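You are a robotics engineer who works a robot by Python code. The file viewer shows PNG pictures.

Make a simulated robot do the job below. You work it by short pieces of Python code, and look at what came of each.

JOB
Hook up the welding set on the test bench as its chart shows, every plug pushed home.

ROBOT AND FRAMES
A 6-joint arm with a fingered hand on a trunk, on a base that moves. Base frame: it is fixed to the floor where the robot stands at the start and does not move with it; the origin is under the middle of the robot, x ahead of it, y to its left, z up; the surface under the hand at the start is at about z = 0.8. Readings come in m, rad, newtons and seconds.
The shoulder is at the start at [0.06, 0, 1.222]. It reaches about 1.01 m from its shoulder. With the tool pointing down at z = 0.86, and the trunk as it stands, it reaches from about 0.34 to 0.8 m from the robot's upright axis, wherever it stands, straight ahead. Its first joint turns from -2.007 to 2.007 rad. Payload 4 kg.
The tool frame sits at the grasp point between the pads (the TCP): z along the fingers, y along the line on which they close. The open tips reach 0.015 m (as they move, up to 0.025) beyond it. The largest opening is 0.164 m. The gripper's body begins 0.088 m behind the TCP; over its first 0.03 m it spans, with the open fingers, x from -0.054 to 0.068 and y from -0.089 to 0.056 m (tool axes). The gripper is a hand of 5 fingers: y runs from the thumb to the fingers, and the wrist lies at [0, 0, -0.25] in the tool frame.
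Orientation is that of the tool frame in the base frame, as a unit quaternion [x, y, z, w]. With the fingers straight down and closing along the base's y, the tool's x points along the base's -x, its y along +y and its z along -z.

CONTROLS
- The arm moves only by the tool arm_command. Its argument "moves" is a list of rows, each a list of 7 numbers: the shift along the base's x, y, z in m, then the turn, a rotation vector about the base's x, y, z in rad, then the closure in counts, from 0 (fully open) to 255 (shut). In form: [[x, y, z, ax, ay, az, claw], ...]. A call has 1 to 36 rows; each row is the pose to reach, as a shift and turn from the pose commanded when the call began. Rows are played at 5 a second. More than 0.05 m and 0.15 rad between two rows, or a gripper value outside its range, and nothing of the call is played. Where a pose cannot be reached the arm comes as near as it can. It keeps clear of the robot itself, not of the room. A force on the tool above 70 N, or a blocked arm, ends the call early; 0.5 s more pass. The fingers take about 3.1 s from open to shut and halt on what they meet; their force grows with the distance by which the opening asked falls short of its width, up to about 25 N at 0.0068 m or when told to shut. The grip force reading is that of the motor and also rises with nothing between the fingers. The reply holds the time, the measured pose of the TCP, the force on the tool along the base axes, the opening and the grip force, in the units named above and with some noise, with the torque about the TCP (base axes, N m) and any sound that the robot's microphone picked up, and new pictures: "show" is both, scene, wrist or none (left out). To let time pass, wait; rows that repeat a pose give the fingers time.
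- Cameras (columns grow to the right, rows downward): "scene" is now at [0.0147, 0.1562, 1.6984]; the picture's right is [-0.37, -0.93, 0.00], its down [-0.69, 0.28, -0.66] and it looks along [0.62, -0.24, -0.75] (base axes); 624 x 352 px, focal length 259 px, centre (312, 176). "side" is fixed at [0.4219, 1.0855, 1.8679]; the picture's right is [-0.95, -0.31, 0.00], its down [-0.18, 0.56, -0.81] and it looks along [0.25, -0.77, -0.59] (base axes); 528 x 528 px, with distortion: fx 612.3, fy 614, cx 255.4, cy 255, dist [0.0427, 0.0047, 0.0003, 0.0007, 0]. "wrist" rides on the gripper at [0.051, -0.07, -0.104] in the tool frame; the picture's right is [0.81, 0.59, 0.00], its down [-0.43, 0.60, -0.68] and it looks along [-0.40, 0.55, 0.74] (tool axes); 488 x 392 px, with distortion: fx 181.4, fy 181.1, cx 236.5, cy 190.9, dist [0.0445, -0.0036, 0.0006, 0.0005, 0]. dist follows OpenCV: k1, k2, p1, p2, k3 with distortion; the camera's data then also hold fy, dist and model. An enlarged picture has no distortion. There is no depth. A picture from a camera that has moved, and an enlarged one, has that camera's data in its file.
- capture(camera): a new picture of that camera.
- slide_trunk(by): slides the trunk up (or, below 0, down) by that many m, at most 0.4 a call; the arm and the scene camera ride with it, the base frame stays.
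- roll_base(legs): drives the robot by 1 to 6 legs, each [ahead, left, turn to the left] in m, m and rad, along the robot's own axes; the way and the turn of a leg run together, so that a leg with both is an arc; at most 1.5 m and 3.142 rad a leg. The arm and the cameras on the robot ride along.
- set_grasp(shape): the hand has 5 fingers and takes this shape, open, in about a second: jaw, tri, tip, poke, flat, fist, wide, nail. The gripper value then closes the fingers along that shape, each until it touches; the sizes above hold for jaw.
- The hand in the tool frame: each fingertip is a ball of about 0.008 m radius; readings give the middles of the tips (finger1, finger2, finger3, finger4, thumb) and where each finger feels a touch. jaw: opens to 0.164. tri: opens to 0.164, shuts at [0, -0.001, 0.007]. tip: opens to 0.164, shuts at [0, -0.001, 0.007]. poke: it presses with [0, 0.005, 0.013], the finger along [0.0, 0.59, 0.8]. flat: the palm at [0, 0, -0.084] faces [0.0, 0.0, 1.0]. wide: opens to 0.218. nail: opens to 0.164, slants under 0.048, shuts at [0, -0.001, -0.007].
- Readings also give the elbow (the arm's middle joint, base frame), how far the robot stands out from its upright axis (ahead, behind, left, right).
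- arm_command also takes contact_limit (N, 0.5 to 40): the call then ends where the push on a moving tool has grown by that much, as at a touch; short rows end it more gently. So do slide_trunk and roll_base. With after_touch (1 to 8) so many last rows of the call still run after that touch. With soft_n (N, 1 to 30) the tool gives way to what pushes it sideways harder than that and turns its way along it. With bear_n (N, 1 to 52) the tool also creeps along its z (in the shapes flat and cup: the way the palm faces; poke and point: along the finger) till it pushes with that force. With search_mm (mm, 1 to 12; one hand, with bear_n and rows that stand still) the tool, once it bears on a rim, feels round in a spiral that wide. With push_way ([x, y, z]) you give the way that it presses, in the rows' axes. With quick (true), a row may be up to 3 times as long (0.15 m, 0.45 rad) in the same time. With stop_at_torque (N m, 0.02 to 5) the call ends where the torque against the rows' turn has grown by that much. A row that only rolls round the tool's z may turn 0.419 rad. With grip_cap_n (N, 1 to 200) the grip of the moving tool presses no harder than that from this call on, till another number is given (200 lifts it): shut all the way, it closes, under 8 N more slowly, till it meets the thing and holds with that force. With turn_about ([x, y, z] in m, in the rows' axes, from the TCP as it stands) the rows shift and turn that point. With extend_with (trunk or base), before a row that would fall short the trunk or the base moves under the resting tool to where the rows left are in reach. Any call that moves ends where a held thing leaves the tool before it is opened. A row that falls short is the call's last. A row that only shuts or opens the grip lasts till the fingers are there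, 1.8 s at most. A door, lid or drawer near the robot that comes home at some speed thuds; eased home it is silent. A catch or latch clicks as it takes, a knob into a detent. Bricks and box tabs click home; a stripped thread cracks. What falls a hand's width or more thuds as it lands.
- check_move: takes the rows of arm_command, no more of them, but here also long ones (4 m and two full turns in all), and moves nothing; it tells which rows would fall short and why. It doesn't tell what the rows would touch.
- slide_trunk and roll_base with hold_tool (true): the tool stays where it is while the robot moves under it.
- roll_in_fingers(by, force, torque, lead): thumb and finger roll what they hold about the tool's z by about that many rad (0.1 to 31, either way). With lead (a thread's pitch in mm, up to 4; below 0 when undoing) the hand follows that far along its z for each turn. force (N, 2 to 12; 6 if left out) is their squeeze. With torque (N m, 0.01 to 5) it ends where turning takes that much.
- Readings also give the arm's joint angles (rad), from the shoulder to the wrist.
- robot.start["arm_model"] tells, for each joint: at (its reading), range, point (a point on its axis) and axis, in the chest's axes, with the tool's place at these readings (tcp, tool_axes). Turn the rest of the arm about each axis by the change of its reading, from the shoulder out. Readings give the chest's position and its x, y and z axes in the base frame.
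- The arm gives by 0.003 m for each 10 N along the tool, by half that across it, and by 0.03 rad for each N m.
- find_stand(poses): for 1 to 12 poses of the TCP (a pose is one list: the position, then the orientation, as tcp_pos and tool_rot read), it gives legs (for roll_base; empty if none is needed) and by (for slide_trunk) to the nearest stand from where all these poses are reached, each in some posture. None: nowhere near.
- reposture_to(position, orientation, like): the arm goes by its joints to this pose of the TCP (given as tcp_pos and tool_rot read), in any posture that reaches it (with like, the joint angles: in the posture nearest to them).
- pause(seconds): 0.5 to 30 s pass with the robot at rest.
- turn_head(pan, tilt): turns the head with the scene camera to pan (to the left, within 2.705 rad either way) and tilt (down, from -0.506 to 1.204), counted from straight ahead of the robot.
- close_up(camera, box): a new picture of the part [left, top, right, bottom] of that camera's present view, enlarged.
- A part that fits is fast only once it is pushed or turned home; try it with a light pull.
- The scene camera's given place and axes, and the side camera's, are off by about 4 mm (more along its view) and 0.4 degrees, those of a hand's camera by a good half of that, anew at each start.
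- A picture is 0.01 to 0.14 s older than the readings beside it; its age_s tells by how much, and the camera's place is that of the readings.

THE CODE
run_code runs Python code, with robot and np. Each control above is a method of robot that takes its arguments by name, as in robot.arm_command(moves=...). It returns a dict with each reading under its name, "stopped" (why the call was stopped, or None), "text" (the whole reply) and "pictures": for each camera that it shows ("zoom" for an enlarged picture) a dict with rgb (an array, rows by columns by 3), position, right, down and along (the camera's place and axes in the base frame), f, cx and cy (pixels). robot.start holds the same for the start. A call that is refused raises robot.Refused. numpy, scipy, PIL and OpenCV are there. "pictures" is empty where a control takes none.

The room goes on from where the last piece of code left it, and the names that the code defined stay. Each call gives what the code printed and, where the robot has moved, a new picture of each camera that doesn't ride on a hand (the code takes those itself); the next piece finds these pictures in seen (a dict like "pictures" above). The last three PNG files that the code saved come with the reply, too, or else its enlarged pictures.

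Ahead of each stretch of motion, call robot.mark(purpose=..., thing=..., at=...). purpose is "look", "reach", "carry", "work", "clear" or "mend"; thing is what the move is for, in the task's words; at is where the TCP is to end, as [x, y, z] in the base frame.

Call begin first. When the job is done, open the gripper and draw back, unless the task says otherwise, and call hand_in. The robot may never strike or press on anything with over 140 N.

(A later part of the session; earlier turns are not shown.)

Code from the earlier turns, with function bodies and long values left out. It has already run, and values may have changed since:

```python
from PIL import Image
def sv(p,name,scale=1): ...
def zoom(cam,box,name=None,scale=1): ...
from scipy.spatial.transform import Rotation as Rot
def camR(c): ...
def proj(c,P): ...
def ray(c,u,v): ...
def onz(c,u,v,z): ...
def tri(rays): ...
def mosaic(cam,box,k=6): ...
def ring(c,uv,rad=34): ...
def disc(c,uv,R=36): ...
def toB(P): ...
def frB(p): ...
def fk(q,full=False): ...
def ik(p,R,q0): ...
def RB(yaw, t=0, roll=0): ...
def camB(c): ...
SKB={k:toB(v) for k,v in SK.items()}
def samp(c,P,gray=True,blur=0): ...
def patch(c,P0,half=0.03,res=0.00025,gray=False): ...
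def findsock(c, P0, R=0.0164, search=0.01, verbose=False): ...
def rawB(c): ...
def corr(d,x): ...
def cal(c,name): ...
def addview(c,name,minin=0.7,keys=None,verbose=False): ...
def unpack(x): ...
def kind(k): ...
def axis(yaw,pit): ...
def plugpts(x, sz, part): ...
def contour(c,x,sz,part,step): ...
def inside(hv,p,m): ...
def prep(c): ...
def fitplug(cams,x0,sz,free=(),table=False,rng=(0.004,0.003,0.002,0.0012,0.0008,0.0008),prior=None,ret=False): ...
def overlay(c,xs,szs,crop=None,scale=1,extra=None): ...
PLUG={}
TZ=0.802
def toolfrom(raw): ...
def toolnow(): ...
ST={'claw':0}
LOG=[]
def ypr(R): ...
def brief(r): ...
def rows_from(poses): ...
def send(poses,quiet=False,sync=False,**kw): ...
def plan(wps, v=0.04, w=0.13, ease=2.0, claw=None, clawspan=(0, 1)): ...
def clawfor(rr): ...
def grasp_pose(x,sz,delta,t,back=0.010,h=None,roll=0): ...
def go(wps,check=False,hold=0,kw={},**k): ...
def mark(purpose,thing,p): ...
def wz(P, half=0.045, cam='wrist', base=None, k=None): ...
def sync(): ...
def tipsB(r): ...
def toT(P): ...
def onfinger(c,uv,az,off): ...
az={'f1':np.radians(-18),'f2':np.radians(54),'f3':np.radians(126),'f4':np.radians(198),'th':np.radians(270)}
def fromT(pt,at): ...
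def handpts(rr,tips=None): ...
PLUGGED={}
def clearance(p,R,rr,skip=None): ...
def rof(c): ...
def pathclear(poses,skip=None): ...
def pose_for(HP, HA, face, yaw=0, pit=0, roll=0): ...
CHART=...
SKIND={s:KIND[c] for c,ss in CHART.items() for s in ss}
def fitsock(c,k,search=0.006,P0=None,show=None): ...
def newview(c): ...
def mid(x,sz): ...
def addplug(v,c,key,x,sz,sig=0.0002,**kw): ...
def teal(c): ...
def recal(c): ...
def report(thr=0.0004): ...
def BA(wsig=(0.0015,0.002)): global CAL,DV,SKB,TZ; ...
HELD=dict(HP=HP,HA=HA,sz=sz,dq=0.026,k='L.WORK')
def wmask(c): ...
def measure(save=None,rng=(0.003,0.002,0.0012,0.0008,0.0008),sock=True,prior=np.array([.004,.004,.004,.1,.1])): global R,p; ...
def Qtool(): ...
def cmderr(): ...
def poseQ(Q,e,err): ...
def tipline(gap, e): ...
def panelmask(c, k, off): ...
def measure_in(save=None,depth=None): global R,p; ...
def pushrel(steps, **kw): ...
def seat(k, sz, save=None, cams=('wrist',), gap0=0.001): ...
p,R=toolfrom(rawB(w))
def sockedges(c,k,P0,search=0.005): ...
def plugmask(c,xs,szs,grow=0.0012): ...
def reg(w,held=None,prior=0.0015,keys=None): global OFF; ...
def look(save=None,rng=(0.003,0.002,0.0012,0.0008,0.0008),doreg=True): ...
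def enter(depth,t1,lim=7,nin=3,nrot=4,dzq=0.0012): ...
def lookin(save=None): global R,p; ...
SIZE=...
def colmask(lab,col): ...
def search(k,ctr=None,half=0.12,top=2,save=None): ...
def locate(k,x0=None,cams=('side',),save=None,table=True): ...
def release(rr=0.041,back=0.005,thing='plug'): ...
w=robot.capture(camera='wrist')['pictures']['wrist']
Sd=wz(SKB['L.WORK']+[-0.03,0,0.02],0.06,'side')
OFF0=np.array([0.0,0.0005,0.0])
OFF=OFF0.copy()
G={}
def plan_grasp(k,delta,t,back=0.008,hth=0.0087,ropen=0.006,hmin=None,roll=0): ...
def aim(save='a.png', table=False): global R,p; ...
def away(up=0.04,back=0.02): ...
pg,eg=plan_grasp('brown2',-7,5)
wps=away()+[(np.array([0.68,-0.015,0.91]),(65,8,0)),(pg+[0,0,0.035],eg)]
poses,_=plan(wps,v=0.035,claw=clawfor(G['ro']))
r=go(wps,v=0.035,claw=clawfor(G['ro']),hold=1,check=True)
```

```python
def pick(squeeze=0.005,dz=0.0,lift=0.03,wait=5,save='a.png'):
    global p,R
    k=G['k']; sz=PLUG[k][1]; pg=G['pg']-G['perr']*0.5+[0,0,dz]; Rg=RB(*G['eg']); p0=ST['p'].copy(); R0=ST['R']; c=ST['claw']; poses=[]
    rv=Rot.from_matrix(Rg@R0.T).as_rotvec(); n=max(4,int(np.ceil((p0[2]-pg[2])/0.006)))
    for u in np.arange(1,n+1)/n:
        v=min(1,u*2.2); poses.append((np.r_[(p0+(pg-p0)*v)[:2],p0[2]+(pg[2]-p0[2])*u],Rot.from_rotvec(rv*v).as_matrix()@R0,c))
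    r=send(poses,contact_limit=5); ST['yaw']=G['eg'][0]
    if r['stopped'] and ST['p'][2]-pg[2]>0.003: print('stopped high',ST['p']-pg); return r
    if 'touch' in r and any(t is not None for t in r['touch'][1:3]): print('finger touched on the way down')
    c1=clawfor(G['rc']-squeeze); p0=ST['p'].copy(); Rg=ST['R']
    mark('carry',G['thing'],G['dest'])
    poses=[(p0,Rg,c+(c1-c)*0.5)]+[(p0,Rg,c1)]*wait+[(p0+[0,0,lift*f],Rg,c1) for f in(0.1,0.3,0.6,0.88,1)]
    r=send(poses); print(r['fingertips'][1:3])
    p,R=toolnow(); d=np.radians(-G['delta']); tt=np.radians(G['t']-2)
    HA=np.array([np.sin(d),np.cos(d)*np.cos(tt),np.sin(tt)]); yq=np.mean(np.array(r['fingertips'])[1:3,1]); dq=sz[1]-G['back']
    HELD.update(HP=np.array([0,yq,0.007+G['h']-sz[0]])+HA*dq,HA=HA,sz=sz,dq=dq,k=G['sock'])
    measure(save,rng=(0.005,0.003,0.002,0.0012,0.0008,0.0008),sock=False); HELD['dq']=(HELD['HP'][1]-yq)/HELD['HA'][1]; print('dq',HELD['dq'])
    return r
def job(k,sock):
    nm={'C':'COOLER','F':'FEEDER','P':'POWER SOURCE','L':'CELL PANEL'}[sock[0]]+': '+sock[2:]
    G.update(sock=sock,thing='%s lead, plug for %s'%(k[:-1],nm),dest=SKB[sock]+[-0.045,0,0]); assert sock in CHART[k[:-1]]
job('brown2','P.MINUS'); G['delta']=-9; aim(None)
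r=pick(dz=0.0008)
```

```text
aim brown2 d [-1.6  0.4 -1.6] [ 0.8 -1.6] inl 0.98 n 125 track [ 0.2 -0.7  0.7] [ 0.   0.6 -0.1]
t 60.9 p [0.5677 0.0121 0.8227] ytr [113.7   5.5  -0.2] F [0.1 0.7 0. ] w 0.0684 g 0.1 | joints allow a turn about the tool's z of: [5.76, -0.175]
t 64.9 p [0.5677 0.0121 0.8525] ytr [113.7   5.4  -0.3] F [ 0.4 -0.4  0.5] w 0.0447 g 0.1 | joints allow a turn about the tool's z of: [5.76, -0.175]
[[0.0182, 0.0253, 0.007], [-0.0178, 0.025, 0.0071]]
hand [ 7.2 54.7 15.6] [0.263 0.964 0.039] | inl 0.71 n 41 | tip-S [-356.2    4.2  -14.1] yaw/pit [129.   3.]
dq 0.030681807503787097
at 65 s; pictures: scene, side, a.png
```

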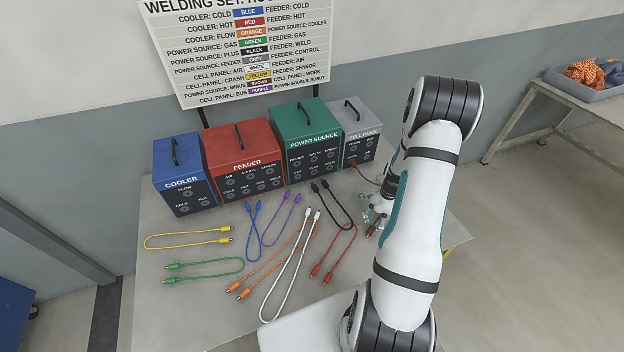

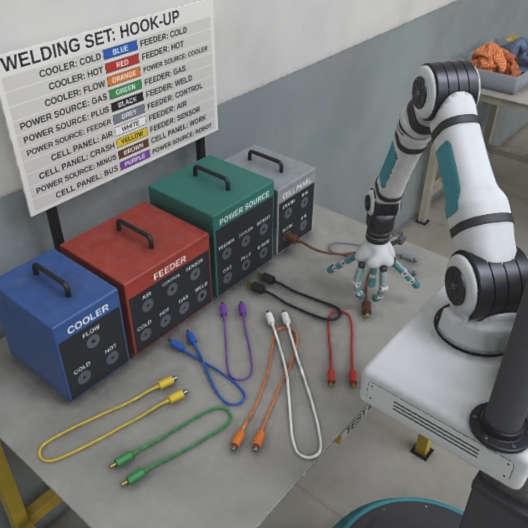

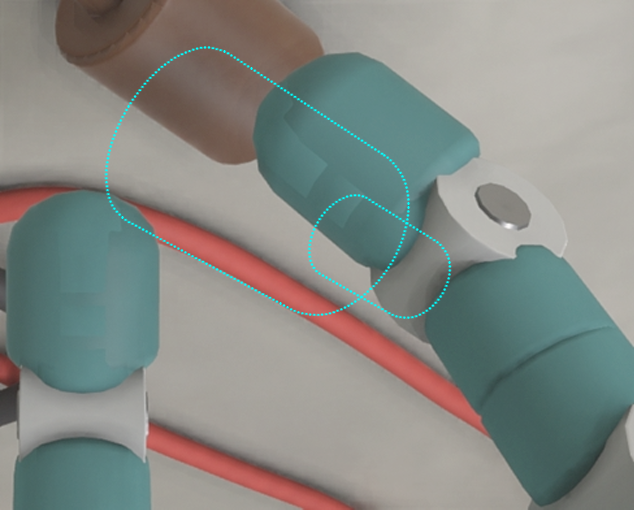

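```python
print(G['x'],np.degrees(G['x'][3]))
o=search('brown2',half=0.06); x=locate('brown2',o[0][1],save='b.png'); aim()
for l in LOG[-2:]: print(l['time'],l['fingertips'],l.get('touch'))
```

```text
[ 0.5425  0.062   0.8138  2.1375 -0.0203] 122.46856840229722
brown2 [(0.91, [0.5476, 0.0569, 120]), (0.63, [0.5723, 0.0043, -70])]
brown2 [0.5464 0.0572 0.8154] [123.7   0.5] moved [-1.2  0.3] inl 0.77 n 130
aim brown2 d [-1.2  1.6 -1.6] [-0.7 -1.3] inl 0.99 n 107 track [-1.3  0.7  1.3] [ 0.3  0.5 -0.2]
60.9 [[0.1139, -0.0375, -0.0114], [0.0251, 0.0345, 0.0059], [-0.0241, 0.033, 0.006], [-0.1127, -0.0364, -0.0108], [0.0005, -0.041, 0.0059]] None
64.9 [[0.1139, -0.0375, -0.0114], [0.0182, 0.0253, 0.007], [-0.0178, 0.025, 0.0071], [-0.1125, -0.0376, -0.0112], [-0.0004, -0.0309, 0.0068]] None
at 65 s; pictures: b.png, a.png
```

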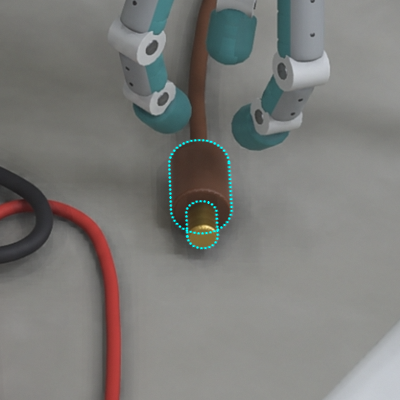

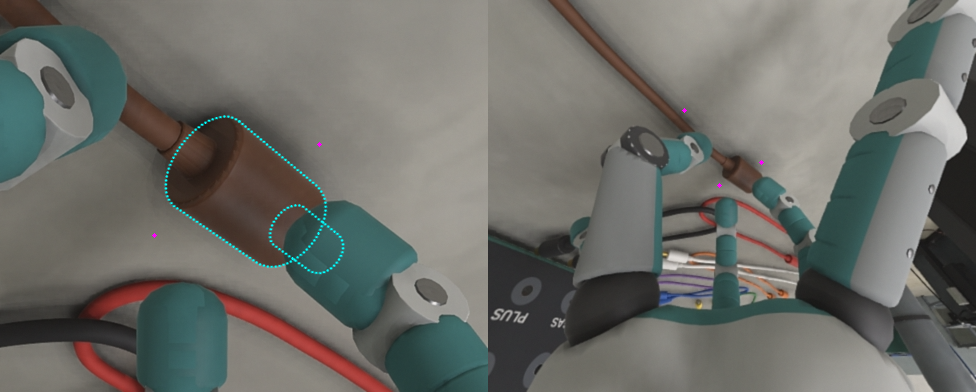

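```python
def grasp_pose(x,sz,delta,t,back=0.010,h=None,roll=0):
    a=axis(x[3],0); Q=x[:3]-a*(sz[1]-back)
    if h is not None: Q[2]=TZ+h
    e=(np.degrees(x[3])+delta,t,roll); R=RB(*e); rc=(sz[0]+0.008)/np.cos(np.radians(delta))/0.5878
    return Q-R@np.array([0,0.809*rc,0.0063]),e,rc
def pick(squeeze=0.0078,dz=0.0,lift=0.03,wait=4,save='a.png',reopen=False):
    k=G['k']; pg=G['pg']-G['perr']*0.5+[0,0,dz]; Rg=RB(*G['eg']); p0=ST['p'].copy(); R0=ST['R']; c=clawfor(G['ro']); poses=[]
    rv=Rot.from_matrix(Rg@R0.T).as_rotvec(); n=max(4,int(np.ceil((p0[2]-pg[2])/0.006)))
    if reopen: poses+=[(p0,R0,c)]*2
    for u in np.arange(1,n+1)/n:
        v=min(1,u*2.2); poses.append((np.r_[(p0+(pg-p0)*v)[:2],p0[2]+(pg[2]-p0[2])*u],Rot.from_rotvec(rv*v).as_matrix()@R0,c))
    r=send(poses,contact_limit=5); ST['yaw']=G['eg'][0]
    if r['stopped'] and ST['p'][2]-pg[2]>0.003: print('stopped high',ST['p']-pg); return r
    if 'touch' in r and any(t is not None for t in r['touch'][1:3]): print('finger touched on the way down')
    c1=clawfor(G['rc']-squeeze); p0=ST['p'].copy(); Rg=ST['R']
    r=send([(p0,Rg,c+(c1-c)*0.4),(p0,Rg,c+(c1-c)*0.7)]+[(p0,Rg,c1)]*wait); print(r['fingertips'][1:3],r['fingertips'][4])
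    if not('touch' in r and all(t is not None for t in r['touch'][1:3])): print('NO GRIP'); return r
    return liftup(lift,save) if lift else r
def inhand(r,save):
    global p,R
    sz=PLUG[G['k']][1]; p,R=toolnow(); d=np.radians(-G['delta']); tt=np.radians(G['t']-1)
    HA=np.array([np.sin(d),np.cos(d)*np.cos(tt),np.sin(tt)]); yq=np.mean(np.array(r['fingertips'])[1:3,1]); dq=sz[1]-G['back']
    HELD.update(HP=np.array([0,yq,0.006+G['h']-sz[0]])+HA*dq,HA=HA,sz=sz,dq=dq,k=G['sock'])
    measure(save,rng=(0.005,0.003,0.002,0.0012,0.0008,0.0008),sock=False); HELD['dq']=(HELD['HP'][1]-yq)/HELD['HA'][1]; print('dq %.1f'%(HELD['dq']*1000),'Q',np.round(Qtool()*1000,1))
def liftup(lift=0.03,save='a.png'):
    mark('carry',G['thing'],G['dest']); p0=ST['p'].copy()
    r=send([(p0+[0,0,lift*f],ST['R'],ST['claw']) for f in(0.1,0.3,0.6,0.88,1)]); print(r['fingertips'][1:3])
    if not('touch' in r and all(t is not None for t in r['touch'][1:3])): print('LOST'); return r
    inhand(r,save); return r
plan_grasp('brown2',-9,4,back=0.009,hth=0.0083); aim(None)
mark('mend',G['thing'],G['pg'])
r=pick(lift=0,reopen=True); inhand(r,'a.png')
```

```text
grasp [0.5732 0.0087 0.82  ] [114.7   4.    0. ] h 13.3 rc 36.1
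aim brown2 d [-1.2  1.7 -1.6] [-0.7 -1.3] inl 0.99 n 107 track [-1.3  0.7  1.3] [ 0.3  0.5 -0.2]
t 67.7 p [0.572  0.0105 0.8191] ytr [113.9   4.7  -0.3] F [-0.3  0.5  2.9] w 0.0674 g 0.1 | touch: [-, -, -, -, [0.0008, -0.0441, 0.0151]] ; joints allow a turn about the tool's z of: [5.76, -0.175]
t 70.5 p [0.572  0.0105 0.8196] ytr [113.8   4.5  -0.2] F [-1.4  0.7  5. ] w 0.0421 g 0.0 | mean force: [-0.16, 0.22, 1.33] ; touch: [-, [0.0137, 0.0278, 0.008], [-0.0138, 0.0243, 0.0077], -, [0.0008, -0.0348, 0.0168]] ; joints allow a turn about the tool's z of: [5.76, -0.175]
[[0.0198, 0.0275, 0.0072], [-0.0194, 0.0263, 0.0077]] [0.0005, -0.032, 0.0077]
hand [ 3.8 52.6  8.9] [0.155 0.984 0.093] | inl 0.96 n 77 | tip-S [-345.6    2.3  -42.7] yaw/pit [122.7  -0.9]
dq 26.1 Q [-0.2 26.9  6.5]
at 71 s; pictures: scene, side, a.png
```

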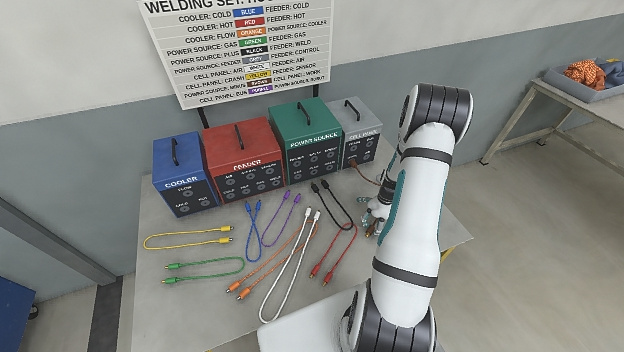

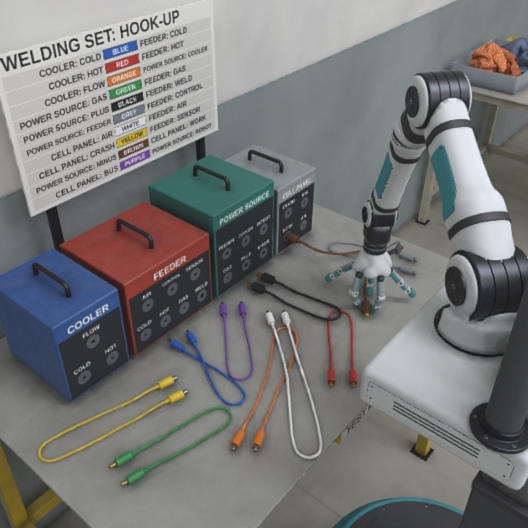

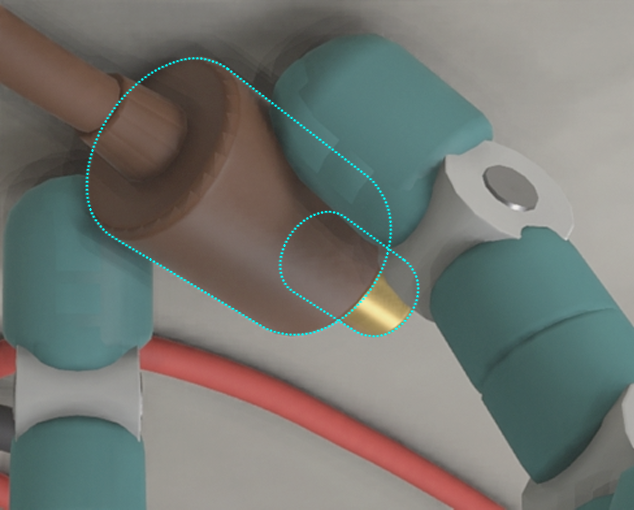

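```python
def carry(via,gap=0.015,nose=2.5,roll=0,v=0.03,lift=0.03,save='a.png',yaw0=0,dry=False):
    S=SKB[HELD['k']]; sz=HELD['sz']
    a=axis(0,np.radians(nose)); pp,ee=pose_for(HELD['HP'],HELD['HA'],S-[gap,0,0]-a*sz[3],yaw=0,pit=nose,roll=roll); pp=pp-OFF0
    e0=ypr(ST['R']); e0[0]+=360*np.round((ST['yaw']-e0[0])/360)
    wps=([(ST['p']+[0,0,lift],tuple(e0))] if lift else [])+[(np.array(a_,float),e_) for a_,e_ in via]+[(pp,ee)]
    poses,_=plan(wps,v=v,w=0.12); print(len(poses),'end',pp,np.round(ee,1),pathclear(poses[3:],skip=HELD['k']))
    t=robot.check_move(moves=rows_from(poses[:36]))['text']
    if not t.startswith('every row is in reach'): print(t); return None
    if dry: return
    mark('carry',G['thing'],G['dest'])
    if len(poses)>35: 
        print('too long'); return None
    r=go(wps,v=v,w=0.12,hold=1); print(r['fingertips'][1:3])
    if not('touch' in r and all(t is not None for t in r['touch'][1:3])): print('LOST'); return r
    global OFF; OFF=OFF0.copy()
    yq=np.mean(np.array(r['fingertips'])[1:3,1]); HELD['HP'][1]+=yq-Qtool()[1]
    look(save,rng=(0.005,0.003,0.002,0.0012,0.0008,0.0008)); HELD['dq']=(HELD['HP'][1]-yq)/HELD['HA'][1]; print('dq %.1f'%(HELD['dq']*1000))
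    return r
r=carry([([0.66,0.045,0.875],(65,4,0)),([0.765,0.074,0.866],(2,5,0))])
```

```text
22 end [0.7986 0.0748 0.8577] [-8.9  8.   0. ] {'table': (np.float64(35.9), 18), 'unit': (np.float64(29.2), 18), 'plugs': (np.float64(64.0), 18)}
t 75.6 p [0.797  0.0751 0.8603] ytr [-9.1  8.5 -0.2] F [-0.1 -0.7 -0.1] w 0.0408 g 0.1 | touch: [-, [0.0134, 0.0237, 0.0071], [-0.0129, 0.0216, 0.0075], -, -] ; joints allow a turn about the tool's z of: [3.142, -2.793]
[[0.0173, 0.0226, 0.0071], [-0.0175, 0.0236, 0.0073]]
hand [ 2.9 49.8  7.2] [0.141 0.986 0.085] | inl 0.97 n 69 | tip-S [-18.   -0.2   4.1] yaw/pit [-1.   3.4]
OFF [-0.9  1.3 -0.5] sd [0.1 0.  0. ] {'P.COOLER': (132, 0.06), 'P.MINUS': (48, 0.08), 'L.WORK': (24, 0.08)}
   -> tip-S [-18.9   0.6   3.6]
dq 27.1
at 76 s; pictures: scene, side, a.png
```

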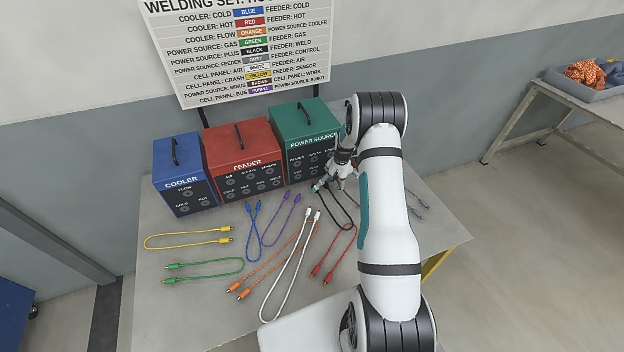

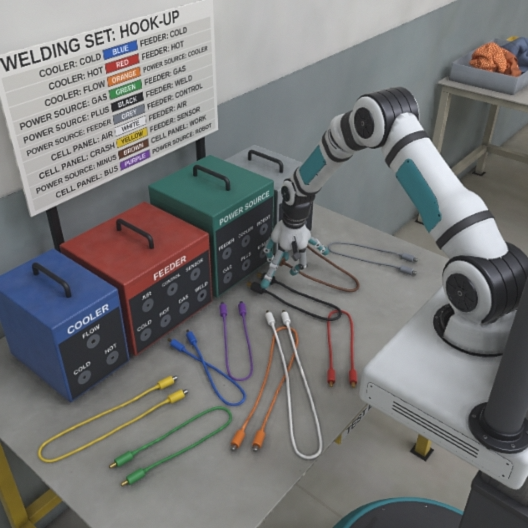

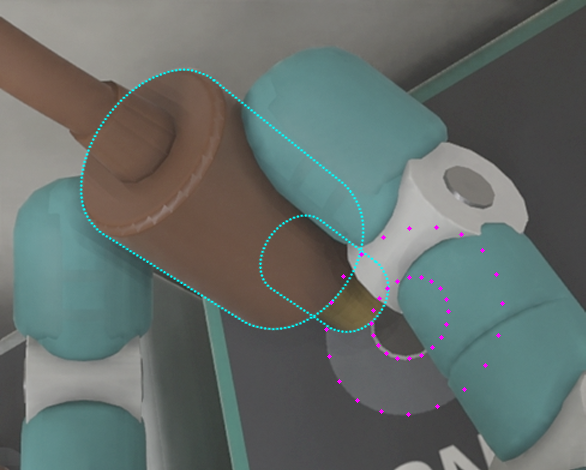

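```python
def near(gap=0.0035,nose=1.5,yawp=0.0,save=None,roll=None):
    err=cmderr(); roll=ypr(ST['R'])[2] if roll is None else roll
    _,e=pose_for(HELD['HP'],HELD['HA'],np.zeros(3),yaw=yawp,pit=nose,roll=roll)
    pp,Rr=poseQ(tipline(gap,e),e,err); mark('work',G['thing'],SKB[HELD['k']]+[-0.043,0,0]); p0=ST['p'].copy(); ST['yaw']=e[0]
    pm=np.r_[p0[0]+(pp[0]-p0[0])*0.55,pp[1:]]
    r=go([(pm,e),(pp,e)] if pp[0]-p0[0]>0.006 else [(pp,e)],v=0.006,w=0.05,ease=1,hold=1); look(save)
    print('knuckle room %.1f'%(clearance(p+OFF,R,rof(ST['claw']))['unit']*1000))
    tip=HELD['x'][:3]+axis(*HELD['x'][3:])*HELD['sz'][3]-SKB[HELD['k']]; return tip
def slide(depth,lim=6,save=None,level=True):
    S=SKB[HELD['k']]; sz=HELD['sz']; L=HELD['dq']+sz[3]; c=ST['claw']; err=cmderr(); e0=ypr(ST['R']); HELD['Qt']=Qtool()
    a=axis(*HELD['x'][3:]); tip=HELD['x'][:3]+a*sz[3]; g0=min(tip[0]-S[0]+0.001,-0.0015); poses=[]
    for d in np.r_[g0,np.linspace(g0,depth,int(np.ceil((depth-g0)/0.003))+1)[1:]]:
        u=np.clip((d-0.003)/0.005,0,1)*level; aa=a*(1-u)+np.array([1.,0,0])*u
        pp,Rr=poseQ(S+[d,0,0]-aa*L,e0,err); poses.append((pp,Rr,c))
    r=send(poses+[poses[-1]],contact_limit=lim); print(r['fingertips'][1:3]); return lookin(save)
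tip=near()
if np.hypot(*tip[1:])<0.0025: g=slide(0.010,save='a.png')
```

```text
t 77.6 p [0.8145 0.0749 0.8572] ytr [-7.9  6.8  0.2] F [ 0.8 -0.  -1. ] w 0.0409 g 0.0 | touch: [-, [0.013, 0.024, 0.0074], [-0.0128, 0.0232, 0.0066], -, -] ; joints allow a turn about the tool's z of: [3.142, -2.793]
hand [ 2.7 50.5  7.8] [0.143 0.987 0.077] | inl 0.96 n 70 | tip-S [-3.5  1.4 -1.5] yaw/pit [0.2 2.3]
OFF [ 0.4  0.5 -0.2] sd [0.1 0.1 0. ] {'P.COOLER': (114, 0.06), 'P.MINUS': (52, 0.11), 'L.WORK': (50, 0.09)}
   -> tip-S [-2.2  0.7 -1.3]
knuckle room 13.5
t 79.3 p [0.8233 0.0741 0.8598] ytr [-8.1  6.6  0.2] F [-3.8 -1.1 -1.2] w 0.0384 g 0.1 | touch: [-, [0.0127, 0.023, 0.0076], [-0.0123, 0.0219, 0.0067], -, -] ; joints allow a turn about the tool's z of: [3.142, -2.793]
[[0.0167, 0.0235, 0.0065], [-0.0176, 0.0232, 0.007]]
OFF [-0.4  0.3 -0.1] sd [0.1 0.1 0. ] {'P.COOLER': (116, 0.08), 'P.PLUS': (25, 0.14), 'P.MINUS': (27, 0.07), 'L.WORK': (52, 0.14)}
hand [ 2.1 49.5  8.7] [0.136 0.986 0.095] | inl 0.99 n 69 | face gap 10.5, axis at panel [-0.8 -0.6] yaw/pit [-0.2  1.1]
at 79 s; pictures: scene, side, a.png
```

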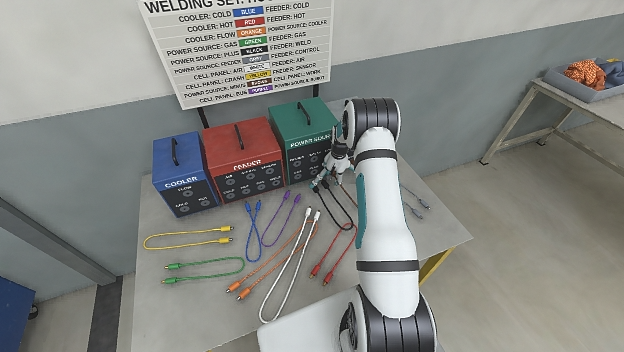

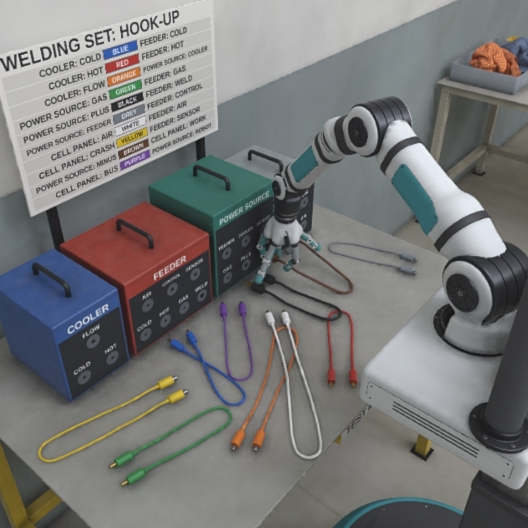

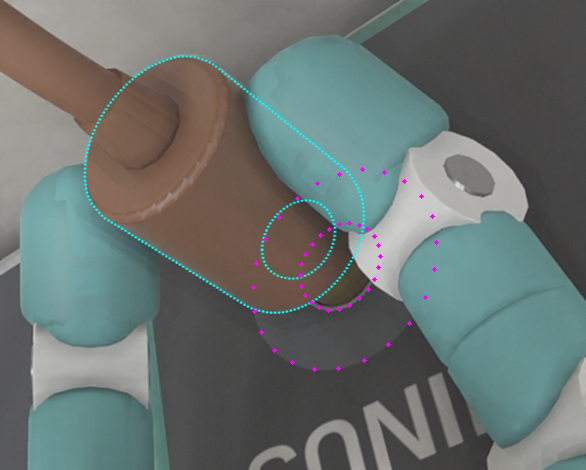

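```python
def press(t1=18,yaw1=-2,over=0.008,lim=20,maxF=26,save='a.png',dzb=0.0005):
    S=SKB[HELD['k']]; x=HELD['x']; Qt=Qtool(); HELD['Qt']=Qt; Q=x[:3]-axis(*x[3:])*HELD['dq']; gap=S[0]-x[0]
    # the axis at the panel must be the hole's middle: use that to take out the depth error of the fit
    a=axis(*x[3:]); dl,dz=-a[1]*(gap+HELD['dq']+0.003),-a[2]*(gap+HELD['dq']+0.003); e0=ypr(ST['R'])
    F=-toB(LOG[-1]['wrist_force'])[0]; travel=gap+over-max(F,0)*0.0006; pre=max(0.0,min(gap-0.006,0.005))+0.002
    Qc=ST['p']+ST['R']@Qt; poses=[]; n=max(3,int(np.ceil((t1+1.5-e0[1])/3.5)))
    def P(dn,u,t): Rr=RB(e0[0]+(yaw1-e0[0])*u,t,e0[2]); return (Qc+[dn,-dl*min(1,2*u),(-dz+dzb)*min(1,2*u)]-Rr@Qt,Rr,ST['claw'])
    for u in np.arange(1,n+1)/n: poses.append(P(pre*u,u,e0[1]+(t1+1.5-e0[1])*u))
    m=int(np.ceil((travel-pre)/0.003))
    for i in range(1,m+1): poses.append(P(pre+(travel-pre)*i/m,1,t1+1.5*max(0,1-i/2)))
    r=send(poses+[poses[-1]],contact_limit=lim); print(r['fingertips'][1:3],np.round(toB(r['wrist_torque']),2))
    for i in range(3):
        if 'snap' in r['text'] or r['stopped'] or -toB(r['wrist_force'])[0]>maxF: break
        r=pushrel([(0.0015,0,0,0.3),(0.003,0,0,0.6),(0.003,0,0,0.6)],contact_limit=12); print(r['fingertips'][1:3],np.round(toB(r['wrist_torque']),2))
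    HELD['snap']='snap' in r['text']
    HELD['HA']=ST['R'].T@np.array([1.,0,0]); HELD['HP']=Qt+HELD['HA']*HELD['dq']-[0,0.004,0]; HELD['Qt']=Qt-[0,0.003,0]
    return lookin(save)
g=press()
```

```text
t 81.6 p [0.8339 0.073  0.8537] ytr [-2.5 17.7 -0.1] F [-15.   -1.   -1.1] w 0.0395 g 0.1 | touch: [-, [0.0112, 0.02, 0.0046], [-0.0149, 0.0172, 0.0053], -, -] ; joints allow a turn about the tool's z of: [3.491, -2.443]
[[0.0159, 0.0201, 0.0053], [-0.0193, 0.0169, 0.0049]] [-0.01  0.19 -0.28]
t 82.7 p [0.8356 0.0736 0.8531] ytr [-2.5 18.1  0.1] F [-21.1   0.7   0.2] w 0.0396 g 0.0 | touch: [-, [0.011, 0.0195, 0.0057], [-0.0151, 0.0179, 0.0052], -, -] ; joints allow a turn about the tool's z of: [3.491, -2.443]
[[0.0163, 0.0203, 0.006], [-0.019, 0.0178, 0.0045]] [-0.03  0.18 -0.36]
t 83.8 p [0.8369 0.0729 0.854 ] ytr [-2.7 18.7  0. ] F [-21.9   1.9  -0.3] w 0.0402 g 0.0 | touch: [-, [0.0112, 0.023, 0.0056], [-0.0133, 0.019, 0.0061], -, -] ; joints allow a turn about the tool's z of: [3.665, -2.269]
[[0.0158, 0.023, 0.0066], [-0.0197, 0.0193, 0.0062]] [-0.06  0.09 -0.33]
t 84.9 p [0.8401 0.0727 0.8536] ytr [-2.8 19.4  0.3] F [-22.8   0.8   2. ] w 0.0413 g 0.2 | touch: [-, [0.0107, 0.0248, 0.0068], [-0.0144, 0.0217, 0.0057], -, -] ; joints allow a turn about the tool's z of: [3.665, -2.269]
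[[0.0162, 0.0239, 0.0069], [-0.0204, 0.0225, 0.0068]] [-0.1   0.07 -0.37]
OFF [0.2 1.3 0.5] sd [0.1 0.  0. ] {'P.COOLER': (129, 0.08), 'P.PLUS': (85, 0.06), 'P.MINUS': (25, 0.04), 'L.WORK': (50, 0.12)}
hand [-1.7 39.6 10.3] [0.051 0.952 0.301] | inl 0.98 n 64 | face gap 2.9, axis at panel [-0.7 -0.7] yaw/pit [0. 2.]
at 85 s; pictures: scene, side, a.png
```

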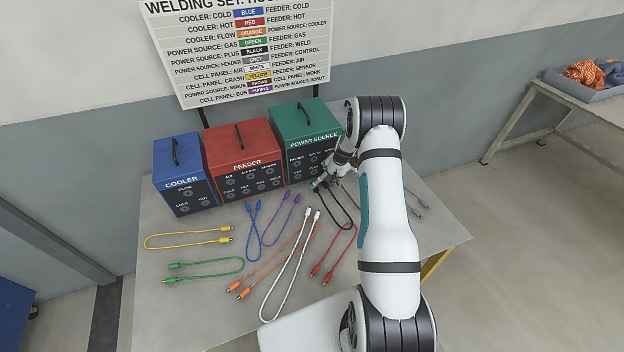

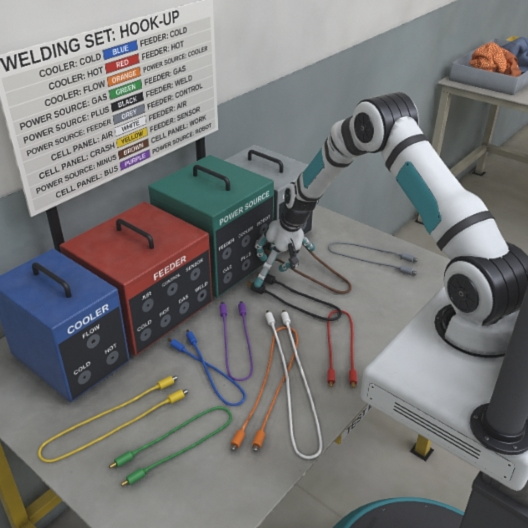

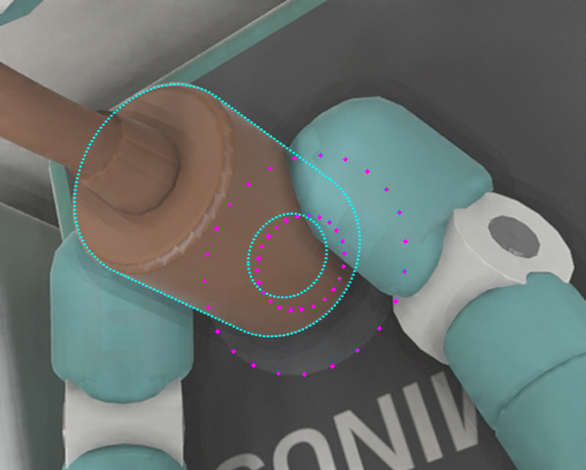

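```python
def pushrel(steps,**kw):
    # steps: (dn, dl, dz, dt[, dyaw]) of the pinch point from the commanded pose, cumulative
    Q=ST['p']+ST['R']@HELD['Qt']; e=ypr(ST['R']); poses=[]
    for s in steps:
        dn,dl,dz,dt=s[:4]; dy=s[4] if len(s)>4 else 0
        Rr=RB(e[0]+dy,e[1]+dt,e[2]); poses.append((Q+[dn,dl,dz]-Rr@HELD['Qt'],Rr,ST['claw']))
    return send(poses,**kw)
def moments(r):
    F=toB(r['wrist_force']); T=toB(r['wrist_torque']); P=SKB[HELD['k']]-toB(r['tcp_pos'])-OFF0; M=T-np.cross(P,F); print('   moment at socket',np.round(M,2)); return M
HELD['dq']=0.017; HELD['Qt']=Qtool(); moments(LOG[-1])
r=pushrel([(0,0,0,0.5,-2),(0,0,0,1,-4),(0,0,0,1,-4),(0,0,0,1,-4)]); print(r['fingertips'][1:3]); moments(r)
lookin('a.png')
```

```text
moment at socket [-0.09  0.23 -0.35]
t 86.2 p [0.8426 0.0744 0.854 ] ytr [-5.3 21.1 -0.3] F [-20.8  -0.6  -0.2] w 0.0404 g 0.0 | mean force: [-19.62, 8.6, 0.13] ; touch: [-, [0.01, 0.0234, 0.0069], [-0.0137, 0.0228, 0.0078], -, -] ; joints allow a turn about the tool's z of: [3.491, -2.443]
[[0.0164, 0.0231, 0.0067], [-0.0189, 0.0222, 0.0071]]
   moment at socket [-0.21 -0.24  0.4 ]
OFF [ 0.2  0.1 -0.7] sd [0.1 0.  0. ] {'P.COOLER': (127, 0.12), 'P.ROBOT': (38, 0.21), 'P.PLUS': (86, 0.08), 'P.MINUS': (23, 0.07), 'L.WORK': (52, 0.17)}
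hand [ 0.2 37.7  9.8] [0.114 0.939 0.323] | inl 1.00 n 57 | face gap 2.9, axis at panel [0.3 0.2] yaw/pit [1.2 2.3]
at 86 s; pictures: scene, side, a.png
```

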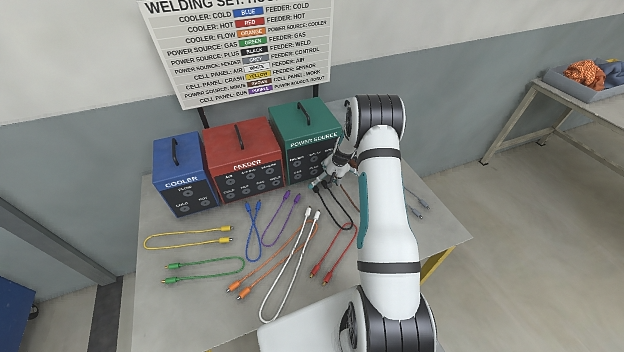

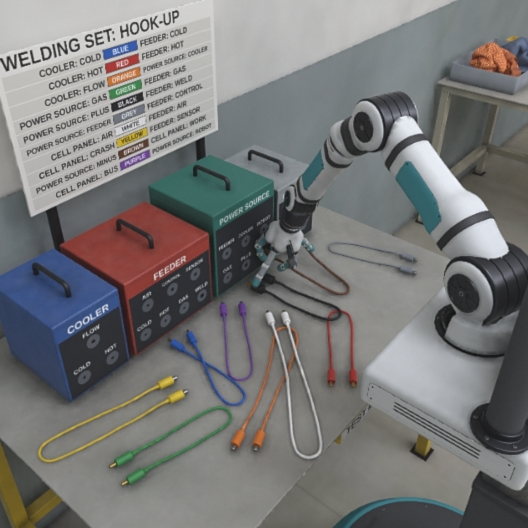

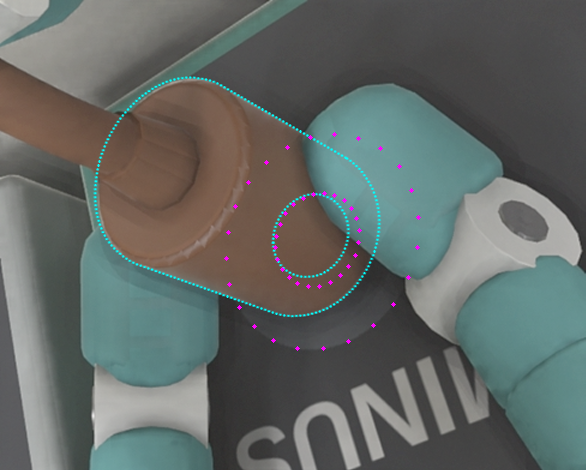

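```python
def letgo(rr=0.041,back=0.007,more=0.014,purpose='clear',maxwait=5,dz=0.0):
    p0=ST['p'].copy(); c0=ST['claw']; c1=clawfor(rr); Rr=ST['R']; poses=[]
    mark(purpose,G['thing'],p0+[-back-more,0,dz])
    for b,f,z in((back*0.6,0.4,0),(back+more*0.15,0.8,0),(back+more*0.5,1,0.3),(back+more*0.8,1,0.7),(back+more,1,1)): poses.append((p0+[-b,0,dz*z],Rr,c0+(c1-c0)*f))
    r=send(poses+[poses[-1]]*4); print(r['fingertips'][1:3])
    for i in range(maxwait):
        if not('touch' in r and any(t is not None for t in r['touch'][1:3])): break
        r=robot.pause(seconds=0.5); print(r['time'],r['fingertips'][1:3],np.round(toB(r['wrist_force']),1),'touch' in r,'snap' in r['text'])
    return r
r=letgo(back=0.009,more=0.018,purpose='mend')
w=robot.capture(camera='wrist')['pictures']['wrist']; reg(w); x=seat('P.MINUS',SIZE['weld'],'a.png')
```

```text
t 88.5 p [0.8251 0.073  0.858 ] ytr [-5.9 22.  -0.1] F [0.8 1.1 2.9] w 0.0637 g 0.0 | mean force: [0.85, 1.28, 7.09] ; touch: [-, [0.0129, 0.0378, 0.0149], [-0.0109, 0.0336, 0.0117], -, -] ; joints allow a turn about the tool's z of: [3.665, -2.269]
[[0.0173, 0.036, 0.0062], [-0.0158, 0.0347, 0.0065]]
89.1 [[0.0225, 0.0301, 0.0046], [-0.0249, 0.0321, 0.0058]] [ 0.6  0.4 -0.8] False False
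OFF [0.  0.1 0.5] sd [0.1 0.  0. ] {'P.COOLER': (119, 0.07), 'P.ROBOT': (61, 0.12), 'P.PLUS': (62, 0.09), 'P.MINUS': (27, 0.04), 'L.WORK': (49, 0.11)}
P.MINUS face-S [-2.4  0.2 -0.1] [0.1 1.8] inl 1.00 n 94
at 89 s; pictures: scene, side, a.png
```

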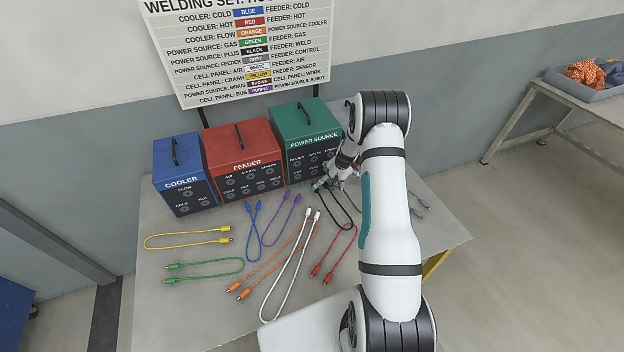

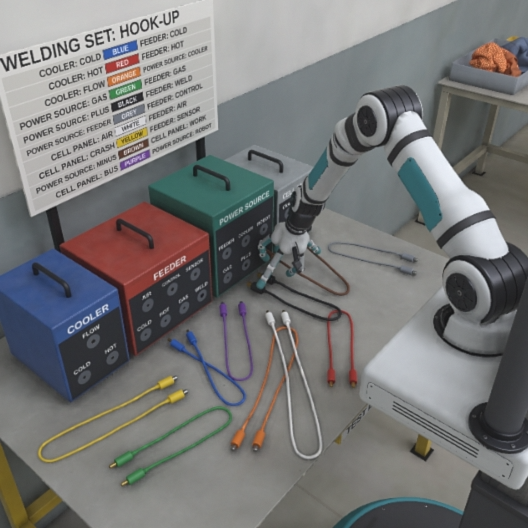

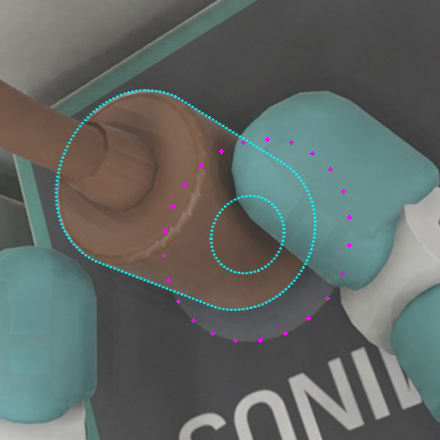

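```python
def rearpush(k,gap,t=5,yaw=-3,lim=24,over=0.014,roll=0,save='a.png'):
    S=SKB[k]; sz=SIZE[SKIND[k]]; rs={'weld':0.0058,'hose':0.0045,'data':0.0042}[SKIND[k]]; rr=(rs+0.008)/0.5878
    p_,R_=toolnow(); err=p_+OFF-ST['p']; Qt=np.array([0,0.809*rr,0.0065]); e=(yaw,t,roll); Rr=RB(*e)
    Q=S+[-gap-sz[1]-0.0115,0,0]; pp=Q-err-Rr@Qt; ST['yaw']=ypr(ST['R'])[0]
    poses,_=plan([(pp-[0.004,0,0],e)],v=0.010,w=0.09,ease=1); c0=ST['claw']; c1=clawfor(rr)
    poses+=[(pp-[0.004*(1-u),0,0],Rr,c0+(c1-c0)*u) for u in(0.3,0.6,0.9,1,1)]
    mark('work',G['thing'],pp+[0.006+gap,0,0]); print(pathclear(poses,skip=k))
    r=send(poses); print(r['fingertips'][1:3]); HELD['Qt']=Qt
    tot=0.0035+gap+over*0.6; n=int(np.ceil(tot/0.003))
    r=pushrel([(tot*i/n,0,0,0) for i in range(1,n+1)]+[(tot,0,0,0)],contact_limit=lim); print(r['fingertips'][1:3]); moments(r)
    for i in range(3):
        if 'snap' in r['text'] or r['stopped'] or -toB(r['wrist_force'])[0]>lim: break
        r=pushrel([(0.0015,0,0,0),(0.003,0,0,0),(0.003,0,0,0)],contact_limit=12); print(r['fingertips'][1:3]); moments(r)
    HELD['snap']='snap' in r['text']
    w=robot.capture(camera='wrist')['pictures']['wrist']; reg(w); return seat(k,sz,save)
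PLUGGED['P.MINUS']=0.013
x=rearpush('P.MINUS',0.0024)
```

```text
{'table': (np.float64(24.6), 0), 'unit': (np.float64(9.3), 0), 'plugs': (np.float64(46.6), 0)}
t 92.0 p [0.8148 0.0722 0.863 ] ytr [-3.2  5.2 -0.1] F [ 0.4 -0.4  0.6] w 0.0303 g 0.1 | joints allow a turn about the tool's z of: [3.316, -2.618]
[[0.0138, 0.0187, 0.0065], [-0.0133, 0.0177, 0.0068]]
t 93.7 p [0.8267 0.0732 0.8633] ytr [-3.3  4.7 -0.1] F [-8.9  0.4  0.9] w 0.0316 g 0.0 | touch: [-, [0.0096, 0.0221, 0.0069], [-0.0124, 0.0226, 0.0057], -, -] ; joints allow a turn about the tool's z of: [3.316, -2.618]
[[0.0136, 0.0151, 0.0055], [-0.0153, 0.0155, 0.0057]]
   moment at socket [-0.    0.03 -0.03]
t 94.8 p [0.8269 0.073  0.8631] ytr [-3.3  4.7 -0. ] F [-14.8   0.9   4.4] w 0.0297 g 0.2 | touch: [-, [0.0117, 0.0207, 0.0083], [-0.012, 0.0223, 0.0056], -, -] ; joints allow a turn about the tool's z of: [3.316, -2.618]
[[0.0148, 0.0158, 0.0062], [-0.0153, 0.0155, 0.0057]]
   moment at socket [ 0.01  0.17 -0.04]
t 95.9 p [0.8265 0.0724 0.8629] ytr [-3.3  4.7 -0. ] F [-19.9   1.    4.7] w 0.0301 g 0.1 | touch: [-, [0.012, 0.0228, 0.0081], [-0.0117, 0.0234, 0.0075], -, -] ; joints allow a turn about the tool's z of: [3.316, -2.618] ; heard: snap
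[[0.0156, 0.0175, 0.0067], [-0.0146, 0.0173, 0.0055]]
   moment at socket [-0.01  0.16 -0.  ]
OFF [ 0.5  0.4 -0.4] sd [0.1 0.  0. ] {'P.COOLER': (123, 0.06), 'P.PLUS': (63, 0.07), 'P.MINUS': (28, 0.06), 'L.WORK': (52, 0.06)}
P.MINUS face-S [ 0.3 -0.6 -1. ] [-0.   0.7] inl 0.98 n 53
at 96 s; pictures: scene, side, a.png
```

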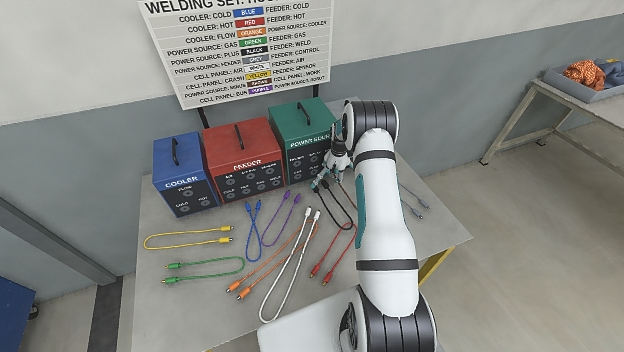

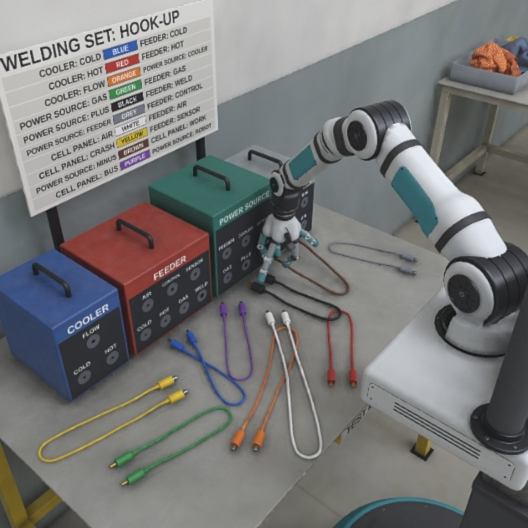

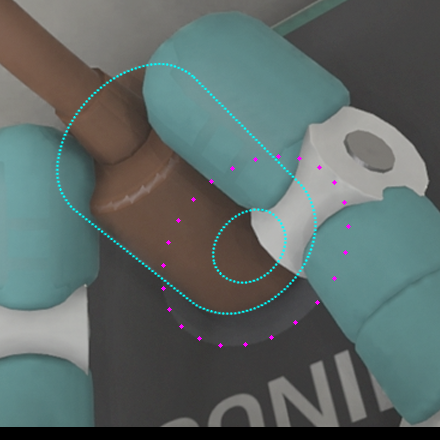

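```python
def reach(k,sock,delta,t,via=(),leave=None,above=0.035,v=0.04,dry=False,clawspan=(0.0,0.5),**kw):
    job(k,sock); pg,eg=plan_grasp(k,delta,t,**kw)
    if via: eg=(eg[0]+360*np.round((via[-1][1][0]-eg[0])/360),eg[1],eg[2]); G['eg']=eg
    ST['yaw']=ypr(ST['R'])[0] if abs(ST['yaw'])<170 else ST['yaw']
    wps=(away() if leave is None else leave)+[(np.array(a_,float),e_) for a_,e_ in via]+[(pg+[0,0,above],eg)]
    poses,_=plan(wps,v=v,claw=clawfor(G['ro']),clawspan=clawspan); print(len(poses),pathclear(poses[3:]),'at grasp',{a:round(b*1000,1) for a,b in clearance(pg,RB(*eg),G['ro']).items()})
    t=robot.check_move(moves=rows_from(poses+[(pg,RB(*eg),poses[-1][2])]))['text']
    if not t.startswith('every row is in reach'): print(t); return None
    if dry: return
    mark('reach',G['thing'],pg); r=go(wps,v=v,claw=clawfor(G['ro']),clawspan=clawspan,hold=1); print(r['fingertips'][1:3]); aim(); return r
def backoff(d=0.014,rr=0.030):
    p0=ST['p'].copy(); mark('clear',G['thing'],p0+[-d,0,0]); c0=ST['claw']; c1=clawfor(rr)
    return send([(p0+[-d*u,0,0],ST['R'],c0+(c1-c0)*f) for u,f in((0.35,0),(0.7,0.4),(1,1))])
locate('blue2',cams=('side','scene')); locate('blue1',cams=('side','scene'),table=False)
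backoff(0.018)
r=reach('blue2','C.COLD',7,3,via=[([0.765,0.27,0.92],(-12,3,0))],ropen=0.0045)
```

```text
blue2 [0.8442 0.4102 0.8114] [-25.6  -0.1] moved [-0.  0.] inl 0.98 n 197
blue1 [0.8521 0.46   0.815 ] [2.5 6. ] moved [-0.1  0. ] inl 0.98 n 217
t 97.0 p [0.8109 0.0715 0.8612] ytr [-3.2  4.9  0. ] F [-12.7   1.1   1.9] w 0.0486 g 0.0 | touch: [-, [0.0116, 0.0368, 0.0078], [-0.0122, 0.0379, 0.0084], -, -] ; joints allow a turn about the tool's z of: [3.316, -2.618]
grasp [0.7973 0.4295 0.8193] [-18.6   3.    0. ] h 11.7 rc 29.1
14 {'table': (np.float64(34.5), 10), 'unit': (np.float64(19.8), 10), 'plugs': (np.float64(54.4), 0)} at grasp {'table': np.float64(-0.5), 'unit': np.float64(19.8), 'plugs': np.float64(271.0)}
t 101.0 p [0.7983 0.4321 0.8538] ytr [-18.6   3.5  -0.2] F [ 0.4 -0.1  0. ] w 0.0513 g 0.0 | joints allow a turn about the tool's z of: [2.269, -3.665]
[[0.0203, 0.0266, 0.0079], [-0.0192, 0.0266, 0.0068]]
aim blue2 d [ 0.8 -0.9 -1.3] [-0.1 -0.6] inl 0.99 n 113 track [ 0.8  3.4 -0.4] [ 0.   0.4 -0.1]
at 101 s; pictures: scene, side, a.png
```

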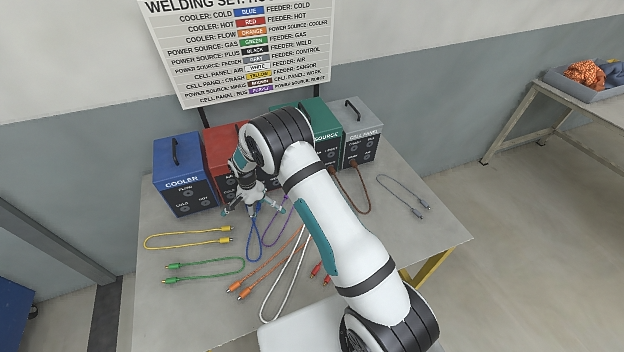

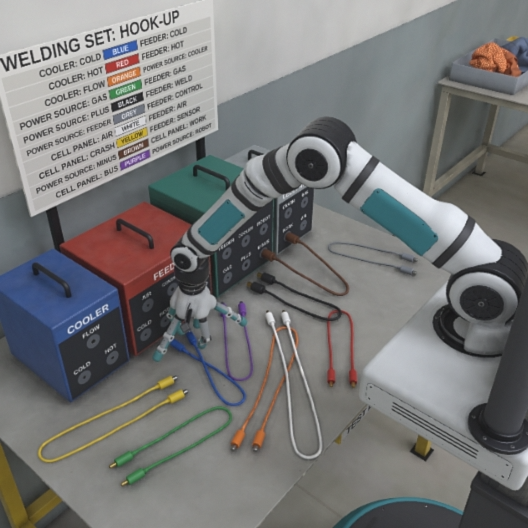

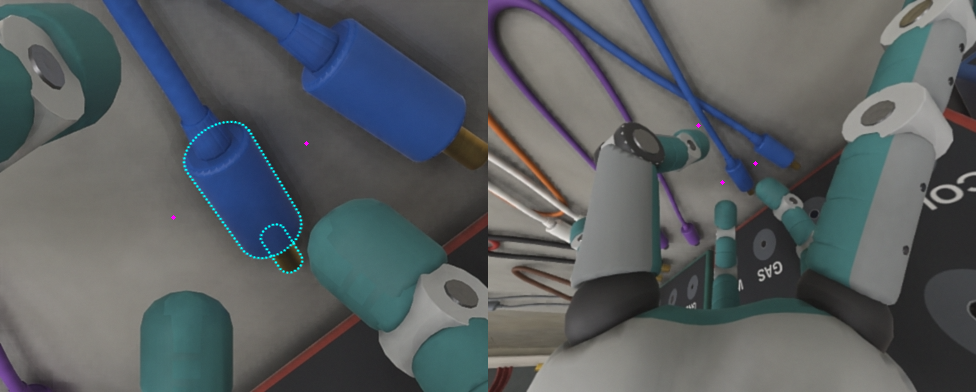

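```python
r=pick(lift=0); inhand(r,'a.png')
```

```text
t 102.9 p [0.7962 0.4285 0.8186] ytr [-18.6   3.3   0. ] F [0.4 0.5 0. ] w 0.0513 g 0.0 | joints allow a turn about the tool's z of: [2.269, -3.665]
t 105.6 p [0.7969 0.4283 0.8214] ytr [-18.6   3.4  -0. ] F [-1.1 -1.6  4.8] w 0.0255 g 0.0 | mean force: [-0.11, -0.42, 1.41] ; touch: [-, [0.0086, 0.0174, 0.0103], [-0.0091, 0.0181, 0.0097], -, -] ; joints allow a turn about the tool's z of: [2.269, -3.665]
[[0.0144, 0.0184, 0.0081], [-0.0136, 0.0167, 0.0094]] [0.0, -0.0214, 0.0065]
hand [ 0.5 38.2  9.1] [-0.013  0.999 -0.043] | inl 0.53 n 47 | tip-S [ -37.9 -276.6  -43.1] yaw/pit [-19.4   5.8]
dq 20.7 Q [ 0.8 17.6 10. ]
at 106 s; pictures: scene, side, a.png
```

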